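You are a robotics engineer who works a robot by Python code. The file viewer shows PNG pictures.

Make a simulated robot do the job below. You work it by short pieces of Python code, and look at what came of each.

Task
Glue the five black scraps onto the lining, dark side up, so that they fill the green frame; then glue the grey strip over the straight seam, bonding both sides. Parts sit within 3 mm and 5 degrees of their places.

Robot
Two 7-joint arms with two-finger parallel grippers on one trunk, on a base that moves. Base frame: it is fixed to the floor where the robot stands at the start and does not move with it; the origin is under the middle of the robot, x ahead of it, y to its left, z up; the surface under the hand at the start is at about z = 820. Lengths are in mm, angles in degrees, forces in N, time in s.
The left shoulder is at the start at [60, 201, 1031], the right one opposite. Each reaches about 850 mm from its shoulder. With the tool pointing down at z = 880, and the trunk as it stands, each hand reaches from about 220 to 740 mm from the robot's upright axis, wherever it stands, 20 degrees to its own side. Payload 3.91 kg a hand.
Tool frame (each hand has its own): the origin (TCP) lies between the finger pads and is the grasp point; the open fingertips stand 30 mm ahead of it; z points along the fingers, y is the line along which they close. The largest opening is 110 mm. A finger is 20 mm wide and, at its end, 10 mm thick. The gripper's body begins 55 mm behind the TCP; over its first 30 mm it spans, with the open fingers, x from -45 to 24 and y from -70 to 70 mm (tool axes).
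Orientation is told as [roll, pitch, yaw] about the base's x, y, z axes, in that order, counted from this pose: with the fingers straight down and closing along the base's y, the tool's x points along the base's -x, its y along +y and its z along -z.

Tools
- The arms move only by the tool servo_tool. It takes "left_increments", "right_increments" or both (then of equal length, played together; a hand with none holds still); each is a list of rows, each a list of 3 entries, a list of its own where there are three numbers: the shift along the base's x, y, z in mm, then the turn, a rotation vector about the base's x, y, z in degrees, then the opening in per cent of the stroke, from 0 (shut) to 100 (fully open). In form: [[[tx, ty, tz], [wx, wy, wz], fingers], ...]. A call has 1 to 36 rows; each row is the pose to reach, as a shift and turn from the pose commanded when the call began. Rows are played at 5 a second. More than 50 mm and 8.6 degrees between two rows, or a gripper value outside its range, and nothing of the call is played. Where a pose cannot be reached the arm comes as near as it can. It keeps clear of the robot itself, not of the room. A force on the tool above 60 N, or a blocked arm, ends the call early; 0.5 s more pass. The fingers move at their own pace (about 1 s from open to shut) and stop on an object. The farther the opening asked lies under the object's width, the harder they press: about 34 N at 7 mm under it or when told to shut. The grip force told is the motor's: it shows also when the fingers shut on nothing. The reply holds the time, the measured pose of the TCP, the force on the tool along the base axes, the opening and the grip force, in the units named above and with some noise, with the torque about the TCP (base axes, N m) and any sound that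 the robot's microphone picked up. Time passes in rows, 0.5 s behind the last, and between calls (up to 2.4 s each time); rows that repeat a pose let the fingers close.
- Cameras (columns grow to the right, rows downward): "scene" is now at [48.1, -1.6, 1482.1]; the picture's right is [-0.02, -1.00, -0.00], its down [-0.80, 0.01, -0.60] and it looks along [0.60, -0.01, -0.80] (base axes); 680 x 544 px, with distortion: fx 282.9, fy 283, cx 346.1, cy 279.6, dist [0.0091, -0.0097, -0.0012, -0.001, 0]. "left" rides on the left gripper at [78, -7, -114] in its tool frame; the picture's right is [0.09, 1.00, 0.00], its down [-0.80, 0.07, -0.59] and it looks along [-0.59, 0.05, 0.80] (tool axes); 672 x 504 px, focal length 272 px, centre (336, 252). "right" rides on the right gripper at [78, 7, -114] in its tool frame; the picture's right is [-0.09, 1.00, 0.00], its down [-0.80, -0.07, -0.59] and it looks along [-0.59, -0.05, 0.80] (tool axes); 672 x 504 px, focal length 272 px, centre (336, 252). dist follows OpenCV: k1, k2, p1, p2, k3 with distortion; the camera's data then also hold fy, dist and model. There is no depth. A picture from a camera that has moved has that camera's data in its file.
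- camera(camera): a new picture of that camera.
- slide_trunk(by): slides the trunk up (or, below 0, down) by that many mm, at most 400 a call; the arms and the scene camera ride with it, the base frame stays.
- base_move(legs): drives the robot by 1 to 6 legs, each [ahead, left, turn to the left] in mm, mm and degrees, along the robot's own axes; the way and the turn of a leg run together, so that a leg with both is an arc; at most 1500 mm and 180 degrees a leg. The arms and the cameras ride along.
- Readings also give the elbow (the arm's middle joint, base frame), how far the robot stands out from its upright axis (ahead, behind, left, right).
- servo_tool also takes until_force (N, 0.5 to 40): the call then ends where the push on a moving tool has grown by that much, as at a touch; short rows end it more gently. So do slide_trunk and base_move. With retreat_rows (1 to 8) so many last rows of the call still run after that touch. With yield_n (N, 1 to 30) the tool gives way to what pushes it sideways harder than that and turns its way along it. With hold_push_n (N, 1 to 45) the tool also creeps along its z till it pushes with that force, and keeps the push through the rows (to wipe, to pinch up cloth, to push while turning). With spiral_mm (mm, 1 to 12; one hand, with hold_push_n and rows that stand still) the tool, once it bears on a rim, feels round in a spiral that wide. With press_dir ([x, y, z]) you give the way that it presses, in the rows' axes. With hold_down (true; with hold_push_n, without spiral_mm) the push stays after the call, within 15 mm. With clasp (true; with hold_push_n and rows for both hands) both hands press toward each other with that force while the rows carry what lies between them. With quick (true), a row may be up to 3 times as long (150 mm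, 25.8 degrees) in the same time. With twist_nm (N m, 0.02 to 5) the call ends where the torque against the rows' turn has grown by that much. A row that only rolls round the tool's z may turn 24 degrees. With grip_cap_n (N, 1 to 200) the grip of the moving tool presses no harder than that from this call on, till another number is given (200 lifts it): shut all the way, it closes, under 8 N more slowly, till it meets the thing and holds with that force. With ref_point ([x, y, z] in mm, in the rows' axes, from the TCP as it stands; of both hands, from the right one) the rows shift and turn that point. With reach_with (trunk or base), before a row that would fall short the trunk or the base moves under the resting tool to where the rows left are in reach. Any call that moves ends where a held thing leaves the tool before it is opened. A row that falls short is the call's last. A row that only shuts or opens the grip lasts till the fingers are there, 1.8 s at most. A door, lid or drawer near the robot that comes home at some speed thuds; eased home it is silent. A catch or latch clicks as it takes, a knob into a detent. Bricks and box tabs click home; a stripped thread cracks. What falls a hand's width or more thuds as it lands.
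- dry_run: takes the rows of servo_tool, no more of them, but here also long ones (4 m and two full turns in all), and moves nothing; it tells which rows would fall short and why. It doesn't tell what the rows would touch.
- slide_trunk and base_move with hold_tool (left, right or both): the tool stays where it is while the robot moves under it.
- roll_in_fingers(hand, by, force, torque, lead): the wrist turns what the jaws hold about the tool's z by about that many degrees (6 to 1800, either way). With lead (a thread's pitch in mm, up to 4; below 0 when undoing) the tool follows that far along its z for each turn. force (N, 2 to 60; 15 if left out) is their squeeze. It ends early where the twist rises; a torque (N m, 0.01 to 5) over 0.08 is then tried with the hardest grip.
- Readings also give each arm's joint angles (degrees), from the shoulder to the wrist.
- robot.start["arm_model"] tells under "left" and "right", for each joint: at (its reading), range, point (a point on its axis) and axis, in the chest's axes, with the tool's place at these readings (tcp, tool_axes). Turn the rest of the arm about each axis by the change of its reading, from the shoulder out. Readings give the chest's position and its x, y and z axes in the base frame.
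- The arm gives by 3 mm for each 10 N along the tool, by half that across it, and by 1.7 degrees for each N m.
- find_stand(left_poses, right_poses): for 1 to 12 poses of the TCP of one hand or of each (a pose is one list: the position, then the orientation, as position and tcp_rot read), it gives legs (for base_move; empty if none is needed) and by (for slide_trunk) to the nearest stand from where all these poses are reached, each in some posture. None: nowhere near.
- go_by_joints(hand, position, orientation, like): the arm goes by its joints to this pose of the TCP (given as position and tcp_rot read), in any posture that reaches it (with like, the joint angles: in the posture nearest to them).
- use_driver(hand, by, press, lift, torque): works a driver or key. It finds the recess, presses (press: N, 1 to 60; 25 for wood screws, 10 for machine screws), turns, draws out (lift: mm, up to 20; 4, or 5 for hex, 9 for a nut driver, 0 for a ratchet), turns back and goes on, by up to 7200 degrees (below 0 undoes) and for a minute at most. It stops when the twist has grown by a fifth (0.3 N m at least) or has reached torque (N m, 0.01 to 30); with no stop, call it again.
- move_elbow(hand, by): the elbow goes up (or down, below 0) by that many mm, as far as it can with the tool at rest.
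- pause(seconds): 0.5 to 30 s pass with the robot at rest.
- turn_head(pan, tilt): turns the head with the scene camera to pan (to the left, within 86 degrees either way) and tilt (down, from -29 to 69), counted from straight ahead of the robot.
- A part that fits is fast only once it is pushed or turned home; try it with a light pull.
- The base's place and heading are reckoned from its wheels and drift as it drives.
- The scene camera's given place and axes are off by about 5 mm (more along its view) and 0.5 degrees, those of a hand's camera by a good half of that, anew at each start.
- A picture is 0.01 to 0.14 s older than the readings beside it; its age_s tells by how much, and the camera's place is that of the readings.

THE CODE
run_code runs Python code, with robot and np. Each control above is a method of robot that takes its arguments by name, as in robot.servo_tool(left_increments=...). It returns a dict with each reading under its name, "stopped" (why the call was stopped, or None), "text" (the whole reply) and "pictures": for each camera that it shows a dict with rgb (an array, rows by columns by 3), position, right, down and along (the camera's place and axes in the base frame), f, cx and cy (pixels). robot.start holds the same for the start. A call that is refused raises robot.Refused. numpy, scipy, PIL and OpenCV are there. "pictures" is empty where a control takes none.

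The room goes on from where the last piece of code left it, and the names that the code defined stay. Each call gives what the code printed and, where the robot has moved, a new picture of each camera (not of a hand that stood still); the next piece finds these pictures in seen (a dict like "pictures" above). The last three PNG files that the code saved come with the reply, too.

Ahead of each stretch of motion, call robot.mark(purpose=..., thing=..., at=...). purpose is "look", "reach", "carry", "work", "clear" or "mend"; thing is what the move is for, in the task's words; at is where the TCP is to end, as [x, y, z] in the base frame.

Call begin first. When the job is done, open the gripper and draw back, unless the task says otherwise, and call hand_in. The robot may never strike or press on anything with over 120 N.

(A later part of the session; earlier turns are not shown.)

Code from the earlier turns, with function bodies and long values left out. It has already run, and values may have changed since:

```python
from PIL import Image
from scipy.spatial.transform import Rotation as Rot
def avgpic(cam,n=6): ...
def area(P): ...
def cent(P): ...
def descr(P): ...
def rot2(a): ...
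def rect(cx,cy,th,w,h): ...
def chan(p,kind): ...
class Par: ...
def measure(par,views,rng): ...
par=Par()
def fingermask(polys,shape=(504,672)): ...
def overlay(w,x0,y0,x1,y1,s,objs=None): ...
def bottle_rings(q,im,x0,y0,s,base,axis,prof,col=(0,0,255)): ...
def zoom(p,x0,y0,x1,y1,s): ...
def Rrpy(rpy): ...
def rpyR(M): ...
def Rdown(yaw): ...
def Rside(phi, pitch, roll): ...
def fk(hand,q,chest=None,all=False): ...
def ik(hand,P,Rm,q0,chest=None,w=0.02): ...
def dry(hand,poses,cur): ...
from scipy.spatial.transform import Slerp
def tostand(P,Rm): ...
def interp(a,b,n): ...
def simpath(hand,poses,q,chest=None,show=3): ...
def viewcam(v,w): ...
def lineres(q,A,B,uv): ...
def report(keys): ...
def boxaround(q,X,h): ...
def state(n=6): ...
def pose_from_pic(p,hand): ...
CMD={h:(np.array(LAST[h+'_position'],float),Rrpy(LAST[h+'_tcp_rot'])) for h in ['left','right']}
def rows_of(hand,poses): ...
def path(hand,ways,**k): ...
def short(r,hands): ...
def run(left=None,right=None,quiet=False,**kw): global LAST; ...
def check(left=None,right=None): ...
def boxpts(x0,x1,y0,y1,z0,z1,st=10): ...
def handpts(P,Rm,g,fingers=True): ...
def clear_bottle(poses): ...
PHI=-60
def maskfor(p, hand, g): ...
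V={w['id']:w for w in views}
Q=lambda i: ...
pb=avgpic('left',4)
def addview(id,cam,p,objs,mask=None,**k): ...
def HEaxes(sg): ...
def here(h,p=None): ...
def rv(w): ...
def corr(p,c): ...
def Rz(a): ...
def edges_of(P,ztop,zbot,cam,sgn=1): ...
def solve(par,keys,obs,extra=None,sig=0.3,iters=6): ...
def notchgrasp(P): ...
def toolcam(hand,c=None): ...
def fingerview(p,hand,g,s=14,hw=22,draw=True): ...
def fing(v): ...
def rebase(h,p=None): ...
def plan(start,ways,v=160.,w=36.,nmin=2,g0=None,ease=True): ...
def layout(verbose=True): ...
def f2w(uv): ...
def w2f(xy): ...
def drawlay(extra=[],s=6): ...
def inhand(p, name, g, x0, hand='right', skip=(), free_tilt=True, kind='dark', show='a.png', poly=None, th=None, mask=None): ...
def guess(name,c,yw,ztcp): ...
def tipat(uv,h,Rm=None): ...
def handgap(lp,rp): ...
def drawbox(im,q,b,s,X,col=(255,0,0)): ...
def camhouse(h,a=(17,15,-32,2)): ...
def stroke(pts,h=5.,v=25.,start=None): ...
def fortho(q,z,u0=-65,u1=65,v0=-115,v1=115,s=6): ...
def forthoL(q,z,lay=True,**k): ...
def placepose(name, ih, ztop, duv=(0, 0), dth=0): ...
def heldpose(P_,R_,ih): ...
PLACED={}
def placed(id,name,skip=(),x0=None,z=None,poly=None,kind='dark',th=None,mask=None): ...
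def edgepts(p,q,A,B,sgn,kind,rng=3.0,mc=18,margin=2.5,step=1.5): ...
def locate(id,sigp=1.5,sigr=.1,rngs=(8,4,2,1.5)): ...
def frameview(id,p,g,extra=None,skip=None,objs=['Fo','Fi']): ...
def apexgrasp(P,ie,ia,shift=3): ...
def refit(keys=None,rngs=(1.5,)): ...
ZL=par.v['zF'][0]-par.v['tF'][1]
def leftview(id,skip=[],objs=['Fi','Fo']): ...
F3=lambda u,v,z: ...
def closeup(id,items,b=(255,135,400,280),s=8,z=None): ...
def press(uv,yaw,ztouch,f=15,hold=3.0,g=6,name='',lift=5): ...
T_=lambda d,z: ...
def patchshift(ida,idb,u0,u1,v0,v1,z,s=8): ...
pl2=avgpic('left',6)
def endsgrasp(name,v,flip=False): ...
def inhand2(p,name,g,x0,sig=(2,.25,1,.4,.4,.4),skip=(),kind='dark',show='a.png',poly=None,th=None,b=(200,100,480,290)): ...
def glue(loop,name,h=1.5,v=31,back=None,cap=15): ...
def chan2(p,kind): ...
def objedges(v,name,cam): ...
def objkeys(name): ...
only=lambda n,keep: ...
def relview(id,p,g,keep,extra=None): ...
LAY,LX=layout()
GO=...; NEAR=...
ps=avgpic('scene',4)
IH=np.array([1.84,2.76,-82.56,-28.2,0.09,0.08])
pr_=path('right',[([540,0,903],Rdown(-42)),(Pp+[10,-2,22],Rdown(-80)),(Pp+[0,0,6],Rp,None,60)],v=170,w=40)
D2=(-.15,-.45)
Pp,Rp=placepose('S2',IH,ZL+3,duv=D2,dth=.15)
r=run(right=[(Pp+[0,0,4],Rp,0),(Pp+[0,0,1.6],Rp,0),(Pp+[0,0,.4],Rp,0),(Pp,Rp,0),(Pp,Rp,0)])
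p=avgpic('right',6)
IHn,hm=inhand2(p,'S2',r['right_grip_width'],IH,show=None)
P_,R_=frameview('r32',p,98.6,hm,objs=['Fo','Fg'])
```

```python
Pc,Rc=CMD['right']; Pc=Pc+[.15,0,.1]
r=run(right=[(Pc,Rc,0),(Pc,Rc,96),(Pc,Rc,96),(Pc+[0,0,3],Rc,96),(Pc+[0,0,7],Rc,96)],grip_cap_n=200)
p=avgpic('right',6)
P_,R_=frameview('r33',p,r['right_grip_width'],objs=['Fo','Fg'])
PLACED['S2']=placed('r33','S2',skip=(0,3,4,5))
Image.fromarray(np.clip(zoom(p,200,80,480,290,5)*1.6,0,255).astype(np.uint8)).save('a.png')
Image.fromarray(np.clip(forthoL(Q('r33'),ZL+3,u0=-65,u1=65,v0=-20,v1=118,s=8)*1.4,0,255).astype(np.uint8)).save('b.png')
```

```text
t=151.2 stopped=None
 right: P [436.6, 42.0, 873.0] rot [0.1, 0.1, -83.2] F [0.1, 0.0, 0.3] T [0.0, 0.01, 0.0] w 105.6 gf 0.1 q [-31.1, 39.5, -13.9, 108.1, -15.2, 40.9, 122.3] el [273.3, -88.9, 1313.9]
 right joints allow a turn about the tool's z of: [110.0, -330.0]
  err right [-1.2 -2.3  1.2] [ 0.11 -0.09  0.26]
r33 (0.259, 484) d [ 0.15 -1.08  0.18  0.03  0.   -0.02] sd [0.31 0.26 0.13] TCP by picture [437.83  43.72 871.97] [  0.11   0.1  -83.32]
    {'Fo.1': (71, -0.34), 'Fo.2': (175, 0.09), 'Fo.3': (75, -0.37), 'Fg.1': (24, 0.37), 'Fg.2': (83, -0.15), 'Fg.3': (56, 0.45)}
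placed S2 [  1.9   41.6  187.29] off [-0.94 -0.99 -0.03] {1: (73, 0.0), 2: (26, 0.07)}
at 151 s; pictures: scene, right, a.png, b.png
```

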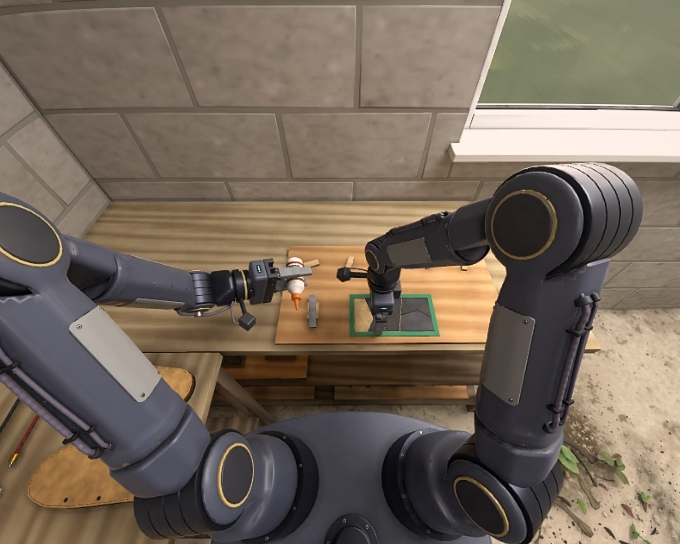

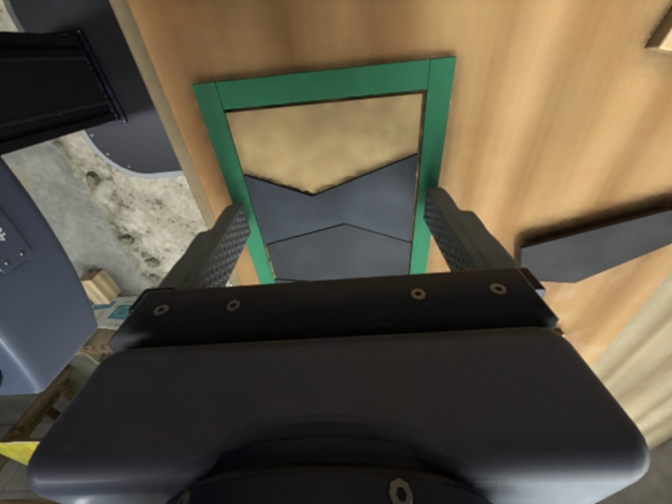

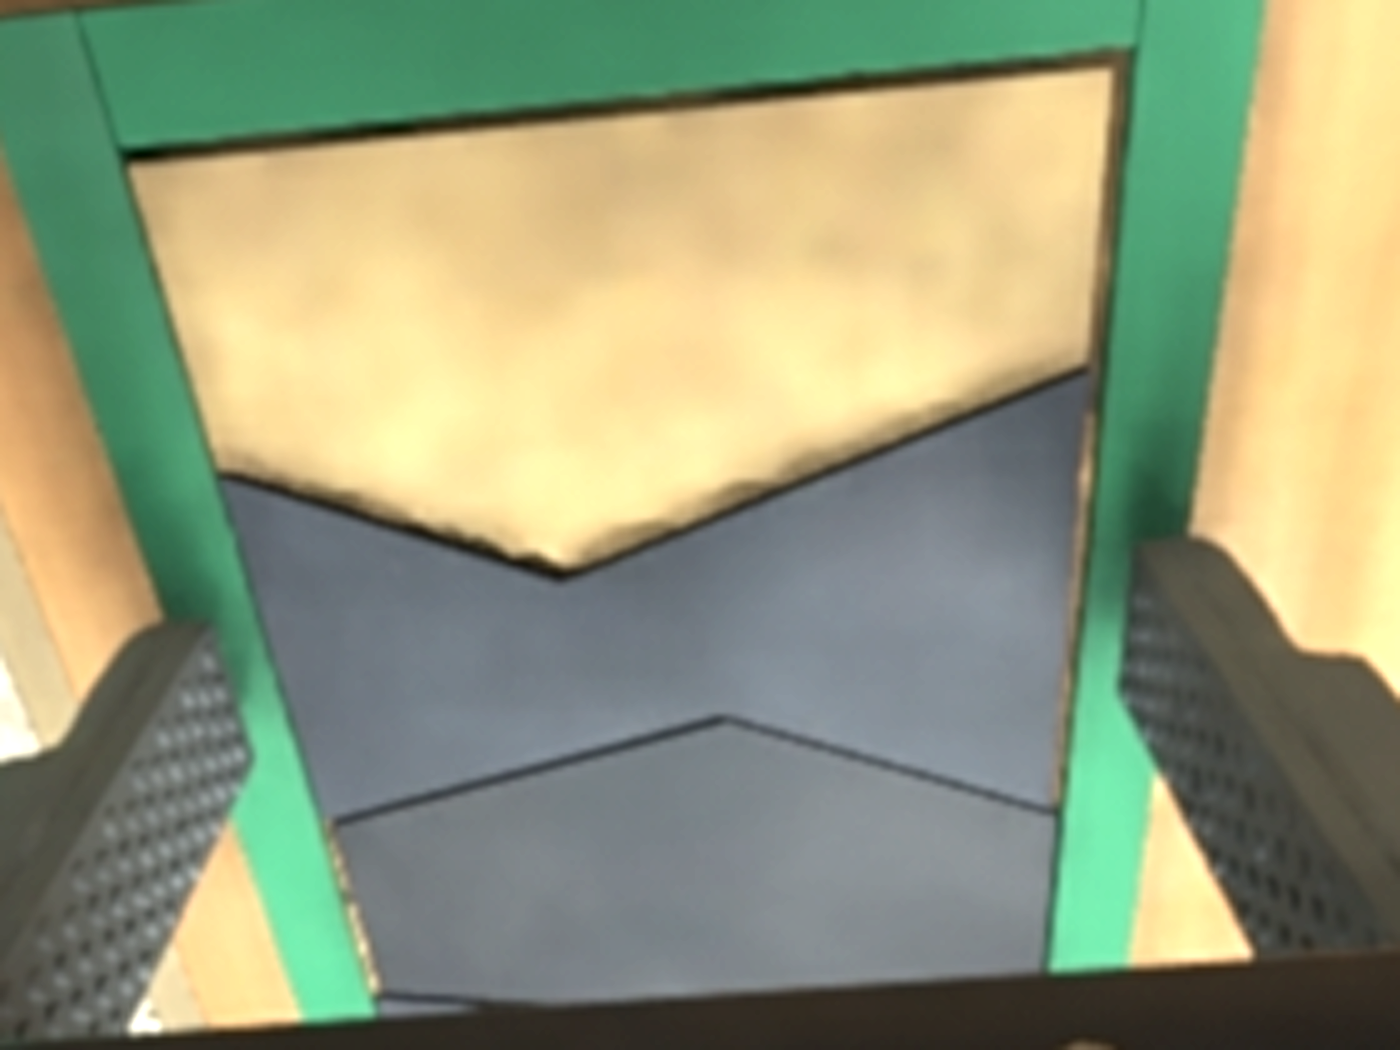

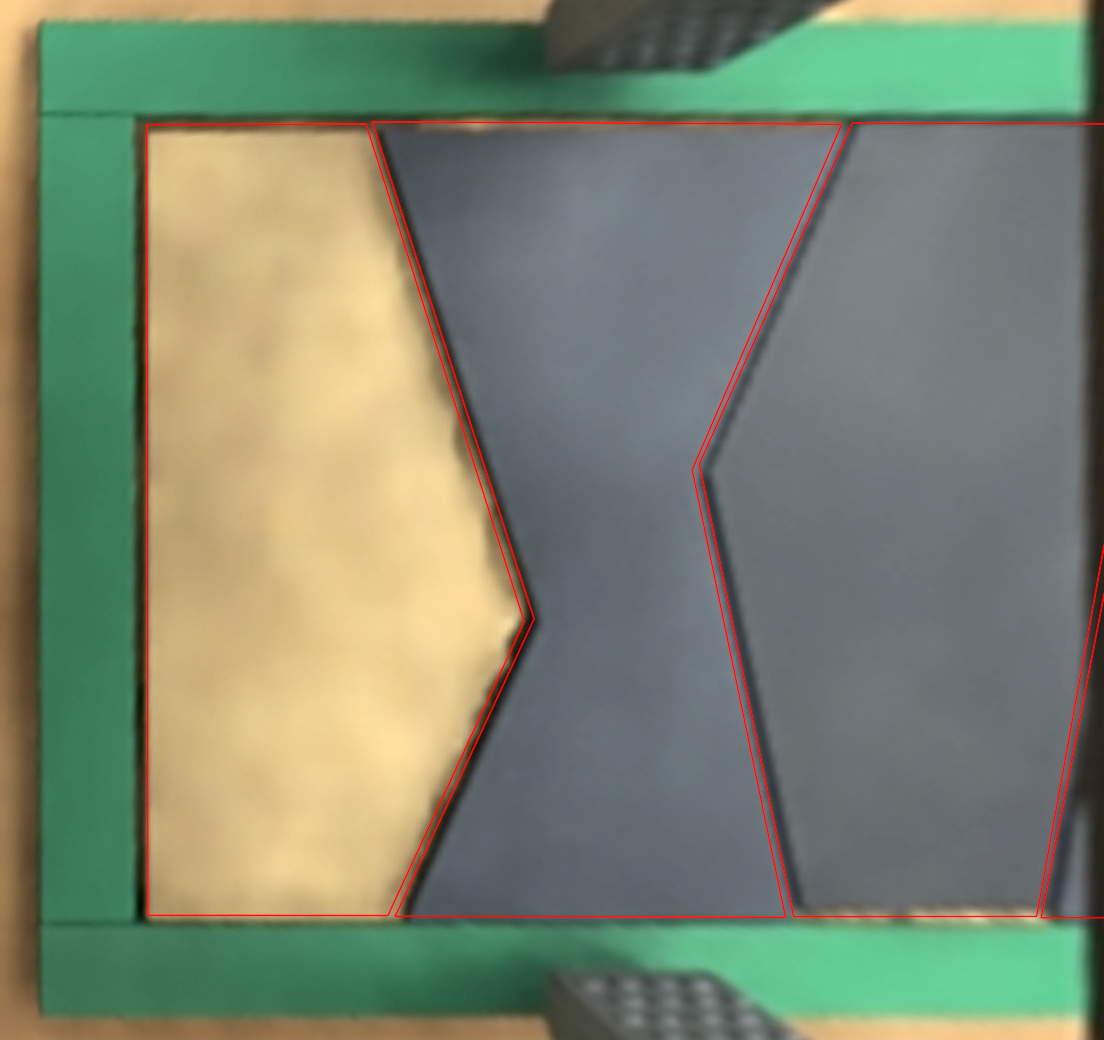

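```python
CMD['right']=(P_,CMD['right'][1]); Rp=Rdown(-83.5); Pz=lambda z:np.r_[f2w((0,42.5)),z]; g=48
robot.mark(purpose='work',thing='black scrap (bow-tie piece)',at=Pz(866).round().tolist())
r=run(right=[(Pz(871.5),Rp,g),(Pz(870.5),Rp,g),(Pz(869.5),Rp,g),(Pz(868),Rp,g),(Pz(866.7),Rp,g),(Pz(866.1),Rp,g)])
Fz=r['right_contact_force'][2]
if Fz<2.5:
    c0=CMD['right']; r=run(right=[(Pz(866.1),Rp,g)]*15,hold_push_n=15); CMD['right']=(c0[0]-[0,0,4.5],c0[1])
p=avgpic('right',6)
P_,R_=frameview('r34',p,r['right_grip_width'],objs=['Fo','Fg']); PLACED['S2']=placed('r34','S2',skip=(0,3,4,5))
Image.fromarray(np.clip(forthoL(Q('r34'),ZL+3,u0=-65,u1=65,v0=-20,v1=118,s=8)*1.4,0,255).astype(np.uint8)).save('b.png')
```

```text
t=152.6 stopped=None
 right: P [437.5, 41.5, 866.9] rot [0.0, 0.1, -83.1] F [-0.5, 1.2, 1.1] T [0.02, 0.02, 0.02] w 52.4 gf 0.1 q [-29.8, 40.2, -12.7, 108.3, -16.5, 40.1, 123.2] el [281.2, -89.7, 1308.5]
 right joints allow a turn about the tool's z of: [110.0, -330.0]
  err right [-0.4 -1.4  0.8] [0.1  0.01 0.4 ]
t=155.8 stopped=None
 right: P [437.5, 41.6, 866.8] rot [0.0, 0.0, -83.1] F [-1.8, -2.7, 15.2] T [-0.05, 0.0, 0.03] w 52.4 gf 0.0 q [-29.9, 40.4, -12.8, 108.1, -16.4, 40.1, 123.2] el [282.1, -89.1, 1308.7]
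 right joints allow a turn about the tool's z of: [110.0, -330.0]
  err right [-0.4 -1.3  0.7] [0.  0.  0.4]
r34 (0.279, 457) d [-0.04 -1.09  0.5   0.    0.01 -0.03] sd [0.3  0.25 0.14] TCP by picture [437.76  42.83 866.06] [ -0.08   0.07 -83.26]
    {'Fo.1': (76, -0.3), 'Fo.2': (183, 0.03), 'Fo.3': (66, -0.35), 'Fg.2': (113, -0.15), 'Fg.3': (19, 0.4)}
placed S2 [  1.68  41.5  187.3 ] off [-1.15 -1.08 -0.02] {1: (77, -0.03), 2: (31, 0.02)}
at 156 s; pictures: scene, right, b.png
```

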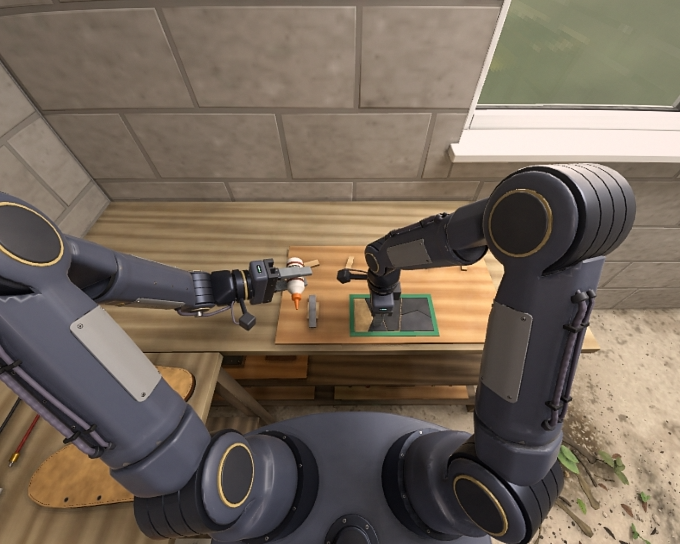

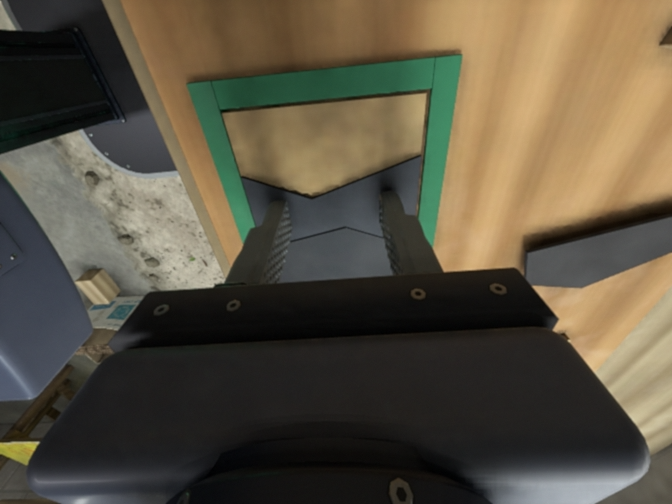

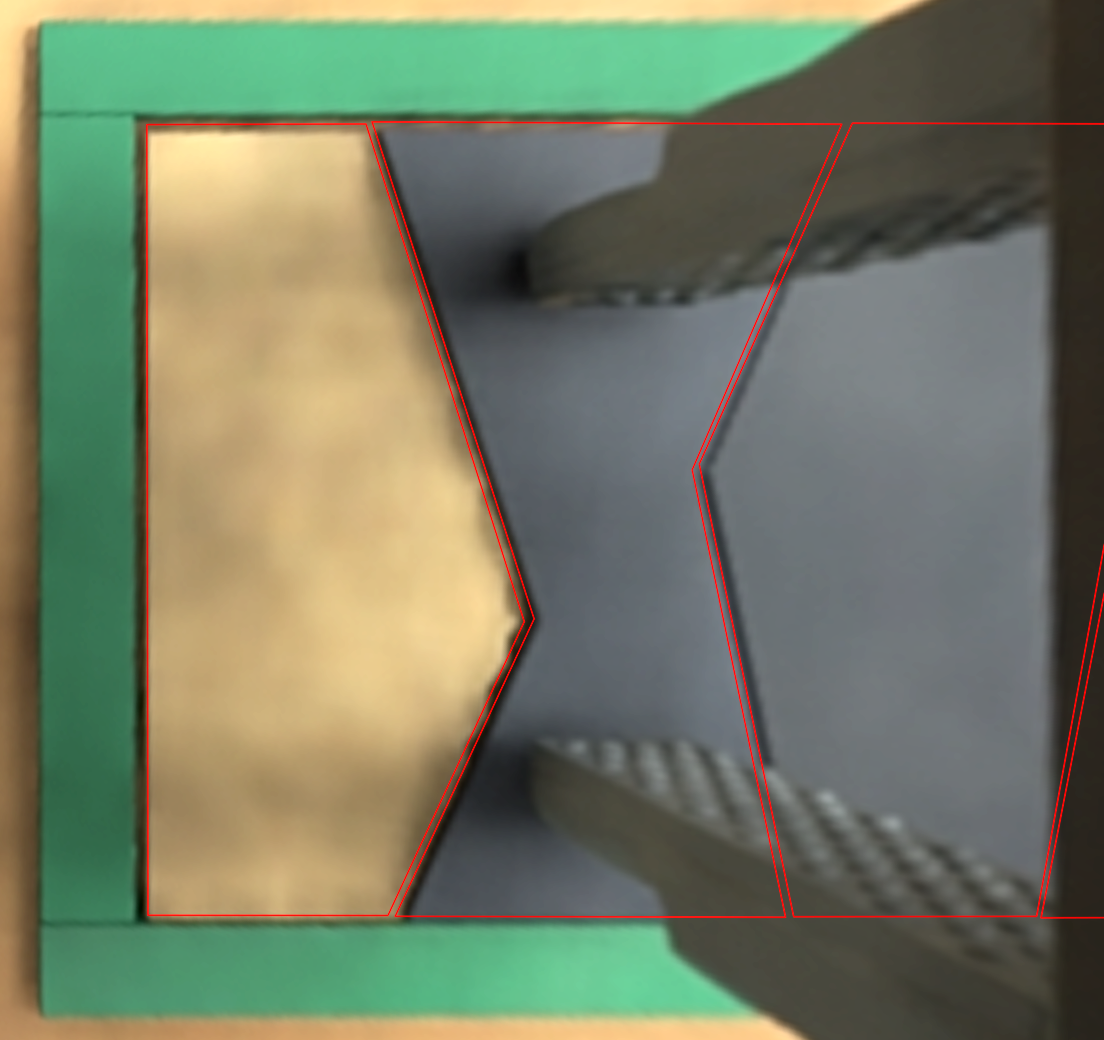

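```python
c,yw=endsgrasp('S3',84.5,flip=True); yw=(yw+180)%360-180; print(c,yw)
CMD['right']=(P_-[0,0,4.7],CMD['right'][1])
pr_=path('right',[(P_+[3,0,18],Rdown(-83),48,70),([530,32,900],Rdown(-76),100),([c[0],c[1],884],Rdown(yw),None,130)],v=160)
print(handgap([NEAR],pr_)); check(right=pr_)
robot.mark(purpose='reach',thing='black scrap (end piece)',at=[*c.round().tolist(),868])
r=run(right=pr_)
p=avgpic('right',4); here('right',p)
P_,R_=frameview('r35',p,r['right_grip_width'],objs=['S3'])
Image.fromarray(overlay(V['r35'],200,130,480,290,5)).save('b.png')
```

```text
[614.03  23.21] -68.56047894794489
53.47447721976392
right 10 rows; max step 36.0 2.2
every row is in reach
t=158.2 stopped=None
 right: P [612.3, 22.9, 884.0] rot [-0.4, 0.1, -68.3] F [0.4, -1.0, -0.1] T [-0.01, 0.0, 0.03] w 109.7 gf 0.0 q [-14.8, 55.3, -7.9, 67.2, -15.0, 62.3, 92.9] el [360.7, -91.8, 1236.0]
 right joints allow a turn about the tool's z of: [110.0, -290.0]
  err right [-1.7 -0.3  0. ] [-0.05  0.41  0.26]
right at [613.95  23.6  883.23] [ -0.27  -0.   -68.33] minus cmd [-0.08  0.39 -0.77] [-0.1   0.25  0.23]
r35 (0.117, 250) d [ 0.67 -0.22  0.35  0.01  0.01  0.01] sd [0.33 0.31 0.23] TCP by picture [614.61  23.77 882.81] [ -0.26   0.   -68.33]
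    {'S3.0': (29, -0.08), 'S3.1': (39, -0.1), 'S3.2': (64, 0.02), 'S3.3': (27, -0.08), 'S3.4': (91, 0.01)}
at 158 s; pictures: scene, right, b.png
```

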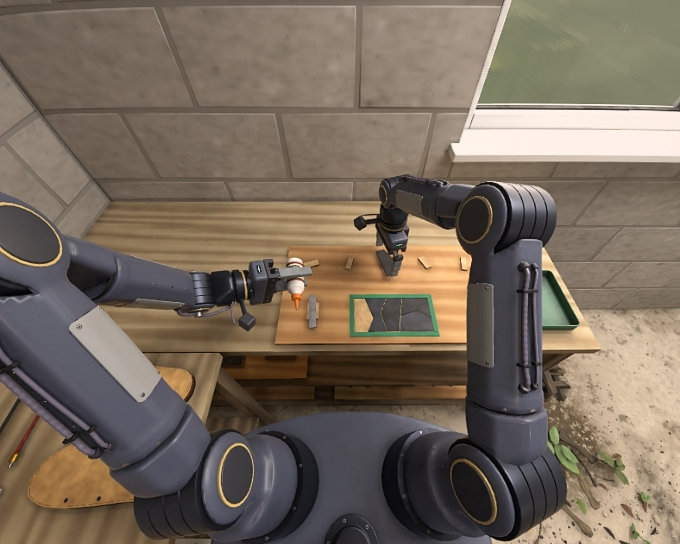

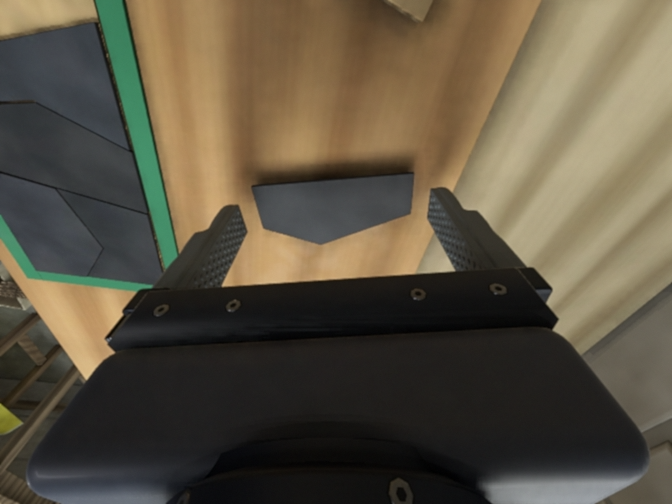

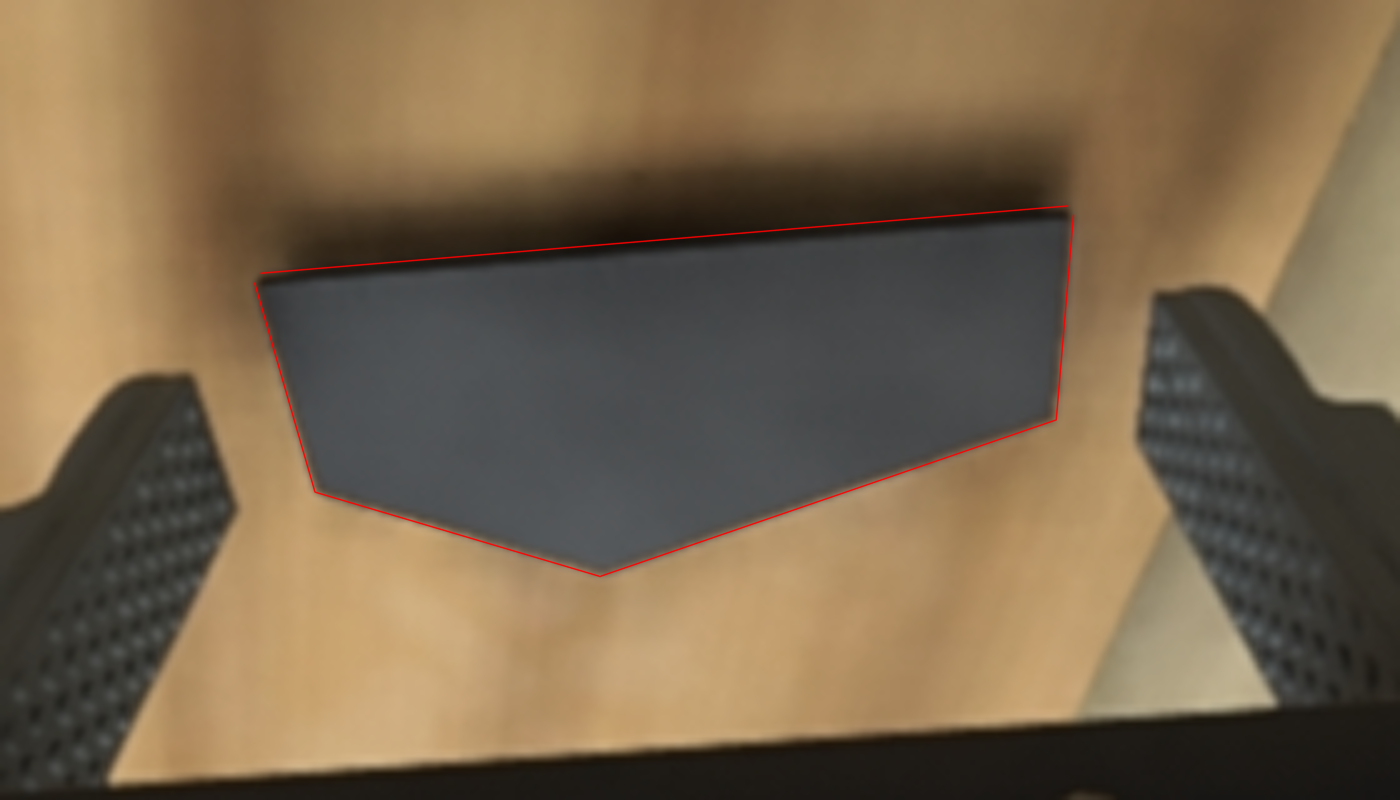

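```python
CMD['right']=(P_,R_); ZG=par.v['zS'][0]+28.3
Pg=np.array([c[0],c[1],ZG]); Rq=Rdown(yw)
r=run(right=path('right',[(Pg,Rq)],v=35)+[(Pg,Rq,100),(Pg,Rq,0),(Pg,Rq,0)],grip_cap_n=10)
p=avgpic('right',4); g3=guess('S3',c,yw,ZG); IH,hm=inhand2(p,'S3',r['right_grip_width'],g3)
loop3=np.array([(38,82),(10,72.5),(-12,64.5),(-39,77),(-39,89),(30,89.5)],float)
Image.fromarray(drawlay([loop3])).save('b.png')
WAIT=(np.array([620,-50,902.]),Rdown(-72))
pr_=path('right',[(Pg+[0,0,18],Rq,None,70),WAIT],v=130,w=40)
st=stroke(loop3+GO,h=1.5,v=32); print(len(st),handgap(st,[WAIT])); check(right=pr_)
Pp,Rp=placepose('S3',IH,ZL+3); print(Pp,rpyR(Rp))
FAR=(np.array([405,375,985.]),Rside(PHI,15,75))
T=par.v['T']; print(T)
for yy in (T[2],T[2]-90): print(handgap([FAR],[(np.r_[T[:2],868],Rdown(yy))]),handgap([FAR],[(Pp,Rp)]))
pl_=avgpic('left',4); Image.fromarray(zoom(pl_,340,50,400,110,10)).save('c.png')
```

```text
t=161.0 stopped=None
 right: P [613.4, 22.2, 869.6] rot [0.5, 0.3, -68.9] F [0.2, 0.5, 2.7] T [0.0, 0.06, 0.01] w 98.6 gf 9.7 q [-14.3, 55.9, -8.2, 68.8, -14.9, 59.3, 93.4] el [363.6, -95.1, 1231.8]
 right joints allow a turn about the tool's z of: [110.0, -290.0]
  err right [-0.6 -1.   1.1] [ 0.46 -0.36 -0.34]
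in hand S3 [  4.21  -1.49  69.07 -28.33  -0.08   0.02] prior [  4.19  -1.57  68.56 -28.3 ] {1: (42, -0.03), 2: (67, -0.02), 4: (95, -0.0)}
26 76.80177799845708
right 6 rows; max step 25.2 1.1
every row is in reach
[433.05  84.58 862.46] [  0.   0. -84.]
[425.97 210.47  10.58  98.27  18.26]
65.44746840963612 152.45442338961814
27.286394167739548 152.45442338961814
at 161 s; pictures: scene, right, a.png, b.png, c.png
```

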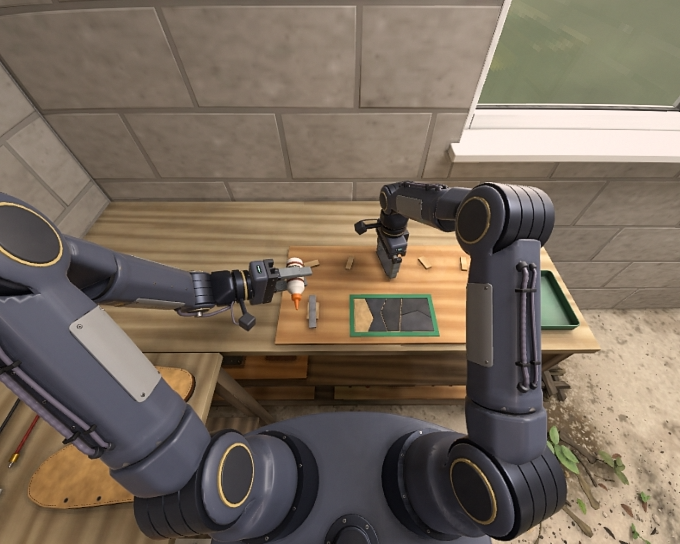

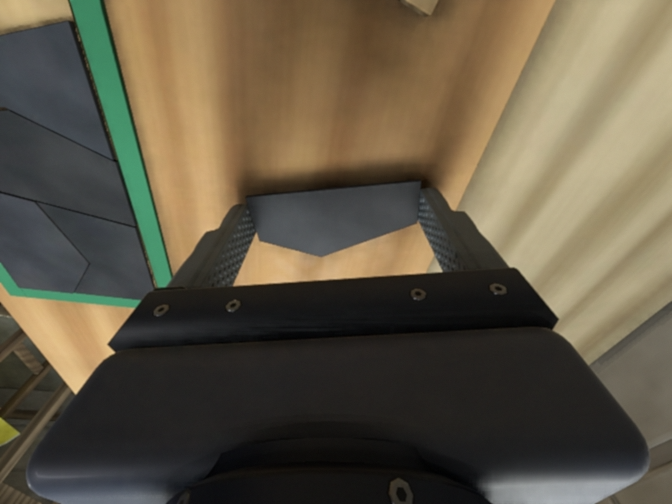

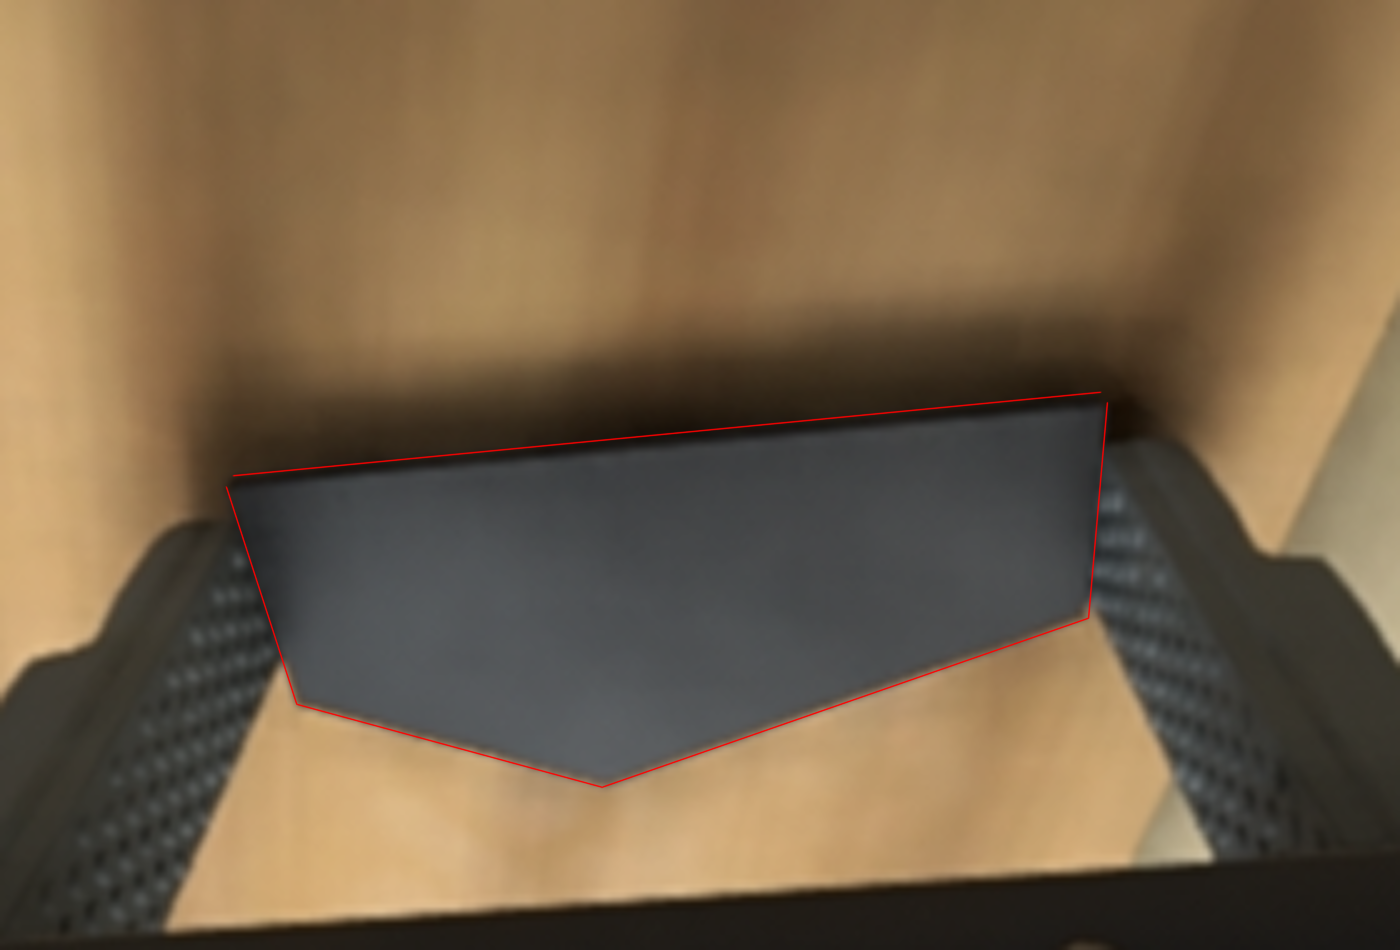

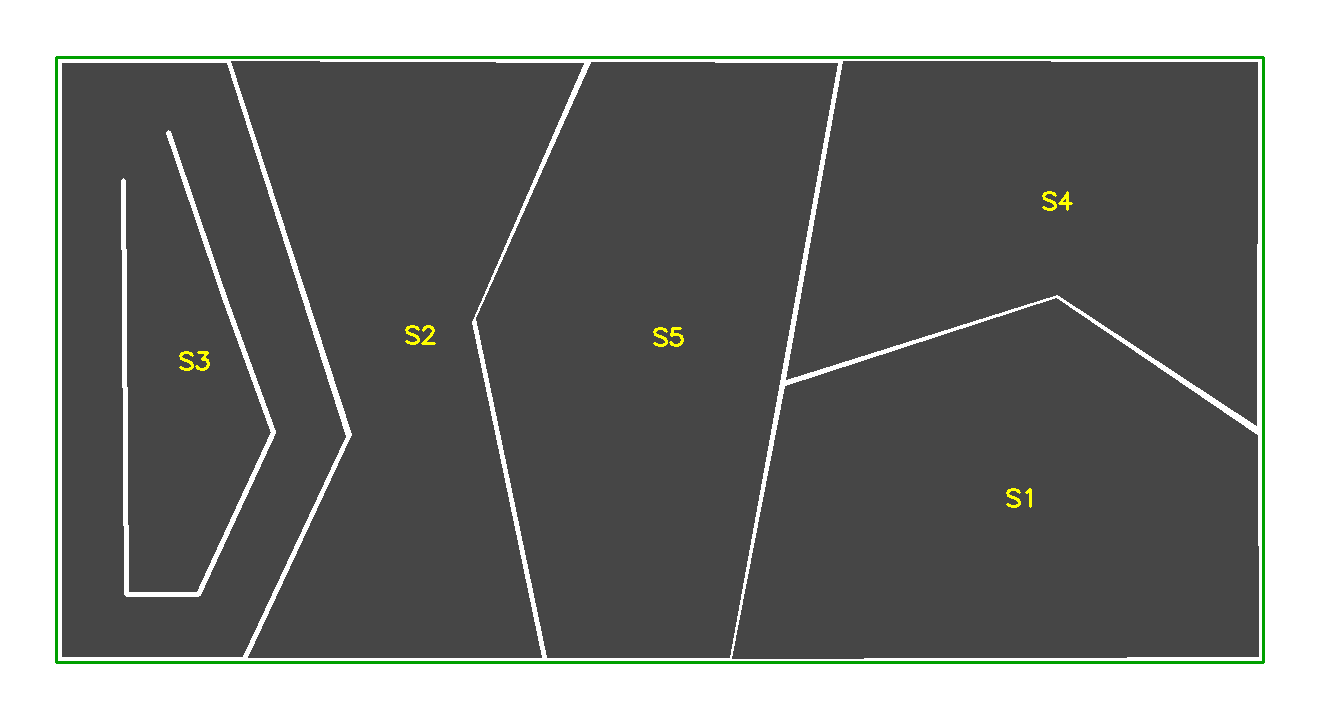

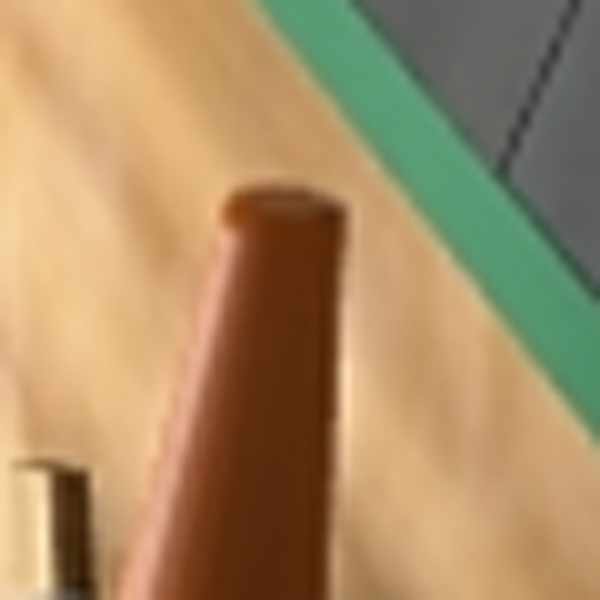

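```python
Image.fromarray(np.hstack([zoom(pb,295,55,405,285,5),zoom(pl2,295,55,405,285,5),zoom(pl_,295,55,405,285,5)])).save('a.png')
def orange(p):
    im=p['rgb'].astype(float); m=((im[...,0]>1.9*im[...,1])&(im[...,0]>2.6*im[...,2])&(im[...,0]>50)); m[:, :320]=0; m[:,395:]=0; m[195:]=0
    rows=np.where(m.sum(1)>3)[0]; return rows.min(),rows.max(),[(y,int(m[y].sum()),round(float(np.where(m[y])[0].mean()),1)) for y in (80,100,120,160,170)]
for q in (pb,pl2,pl_): print(orange(q))
```

```text
(np.int64(69), np.int64(185), [(80, 13, 366.0), (100, 17, 363.0), (120, 21, 360.0), (160, 37, 351.3), (170, 49, 353.0)])
(np.int64(69), np.int64(186), [(80, 9, 368.0), (100, 13, 365.0), (120, 16, 362.5), (160, 41, 360.0), (170, 39, 359.0)])
(np.int64(71), np.int64(187), [(80, 9, 368.0), (100, 12, 365.5), (120, 16, 362.5), (160, 44, 359.5), (170, 40, 358.5)])
at 161 s; pictures: a.png
```

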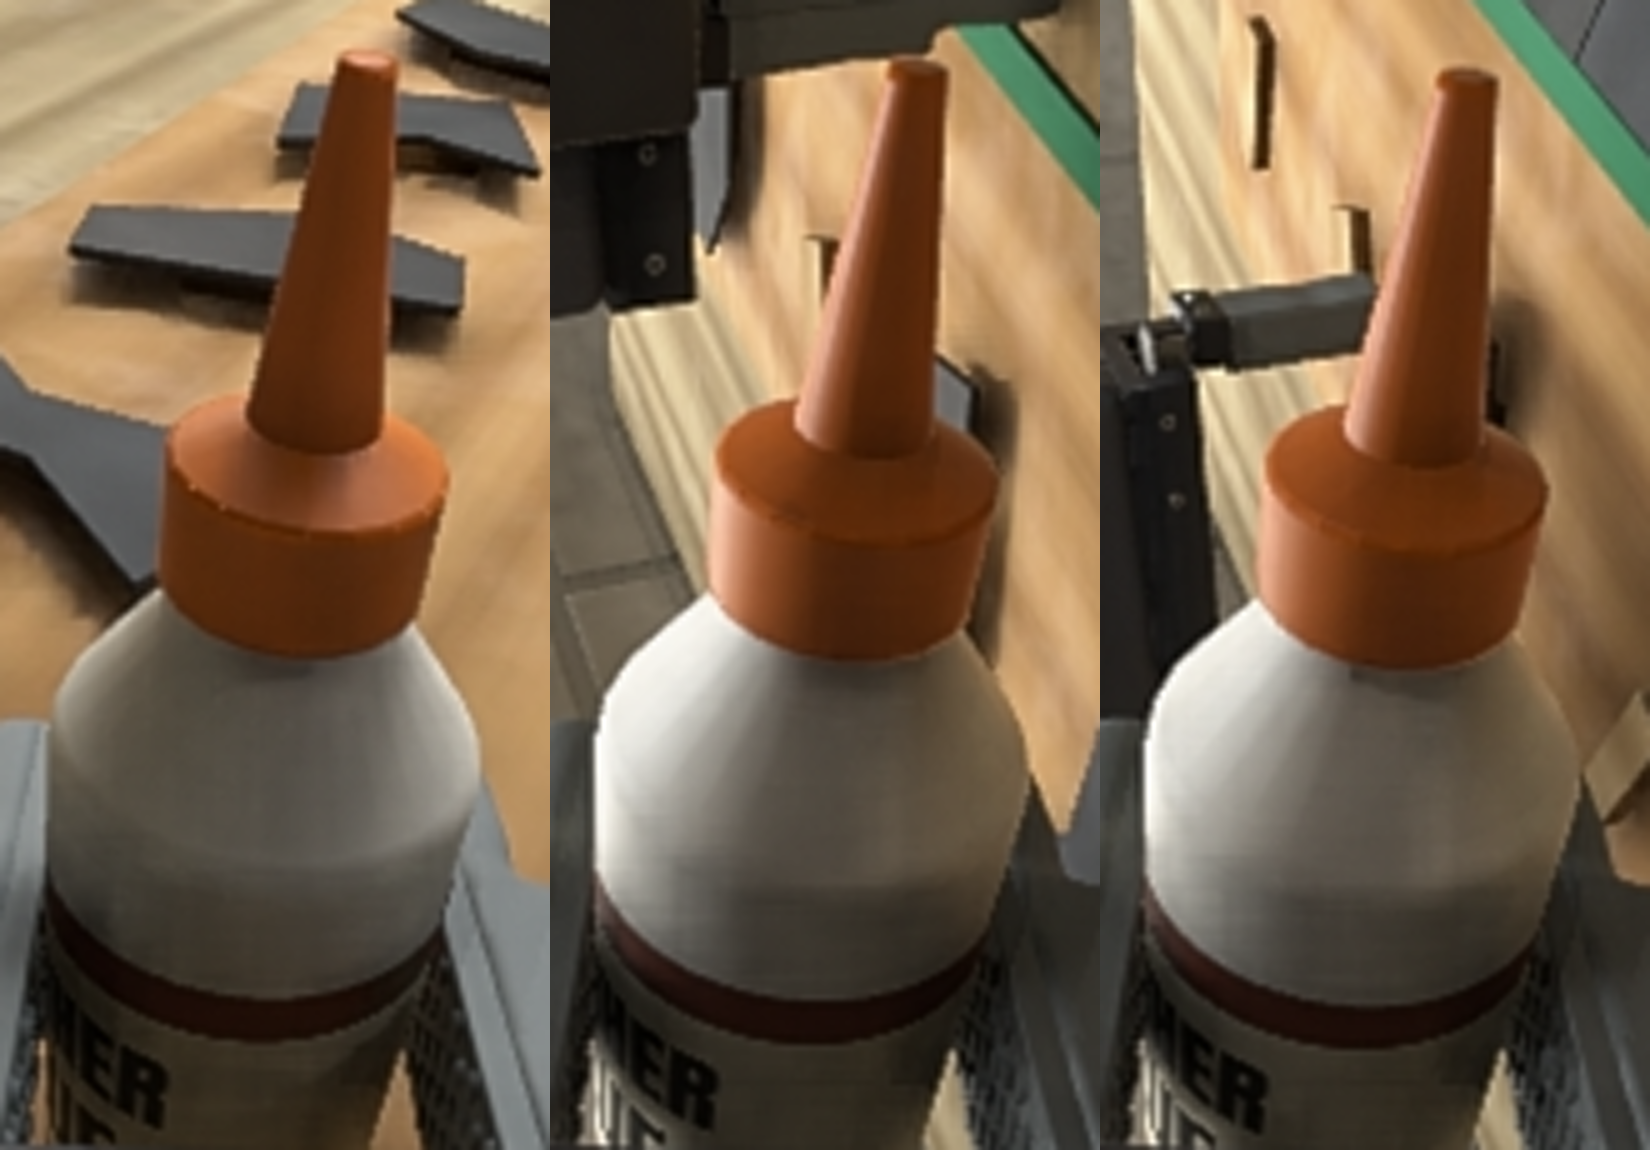

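```python
robot.mark(purpose='carry',thing='black scrap (end piece)',at=Pp.round().tolist())
r=run(right=pr_)
p=avgpic('right',4); IH,hm=inhand2(p,'S3',r['right_grip_width'],IH[:4],show='b.png')
FAR=(np.array([405,378,985.]),Rside(PHI,15,80))
if r['right_grip_width']>97 and not r['stopped']:
    r=glue(loop3+[-.3,-.7],'glue on the lining',h=1.0,back=FAR)
ps=avgpic('scene',4); Image.fromarray(forthoL(corr(ps,par.v['c_scene']),ZL+1)).save('a.png')
```

```text
t=162.6 stopped=None
 right: P [619.3, -50.3, 902.6] rot [0.3, 0.3, -72.1] F [-0.4, 0.2, -0.3] T [0.02, -0.02, 0.02] w 98.6 gf 9.0 q [-8.3, 49.2, -8.0, 70.0, -15.4, 62.7, 89.4] el [351.8, -138.7, 1251.1]
 right joints allow a turn about the tool's z of: [120.0, -280.0]
  err right [-0.7 -0.3  0.6] [ 0.38 -0.19 -0.1 ]
in hand S3 [  4.86  -1.5   69.03 -29.06  -0.16   0.47] prior [  4.21  -1.49  69.07 -28.33] {1: (41, -0.03), 2: (67, -0.05), 4: (110, -0.04)}
t=165.7 stopped=None
 left: P [514.6, 56.3, 894.7] rot [-36.8, -61.0, -19.6] F [0.8, -0.3, -1.1] T [-0.04, 0.02, 0.0] w 37.4 gf 7.7 q [-14.6, 52.2, -4.0, 108.3, 112.7, 41.3, -146.1] el [303.2, 312.1, 1247.0]
 left joints allow a turn about the tool's z of: [30.0, -360.0]
  err left [-0.6 -4.4  3.7] [-0.31  0.22  0.  ]
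t=171.4 stopped=None
 left: P [506.2, 62.8, 894.6] rot [-36.3, -61.3, -19.9] F [0.7, 0.0, 1.3] T [0.06, 0.07, 0.02] w 36.9 gf 12.4 q [-15.2, 51.4, -5.8, 110.4, 113.4, 43.2, -147.4] el [296.2, 311.3, 1252.0]
 left joints allow a turn about the tool's z of: [30.0, -360.0]
  err left [-0.2 -4.5  3.6] [-0.18 -0.15  0.14]
t=175.2 stopped=None
 left: P [406.0, 373.2, 988.8] rot [-74.7, 9.8, 32.9] F [-0.6, 0.2, -0.8] T [-0.02, 0.0, 0.01] w 37.3 gf 7.9 q [21.4, 25.2, -19.4, 110.0, 64.4, 80.2, -45.3] el [160.4, 441.8, 1299.9]
 left joints allow a turn about the tool's z of: [130.0, -220.0]
  err left [ 1.  -4.8  3.8] [-0.01  0.16  0.27]
at 175 s; pictures: scene, right, left, b.png, a.png
```

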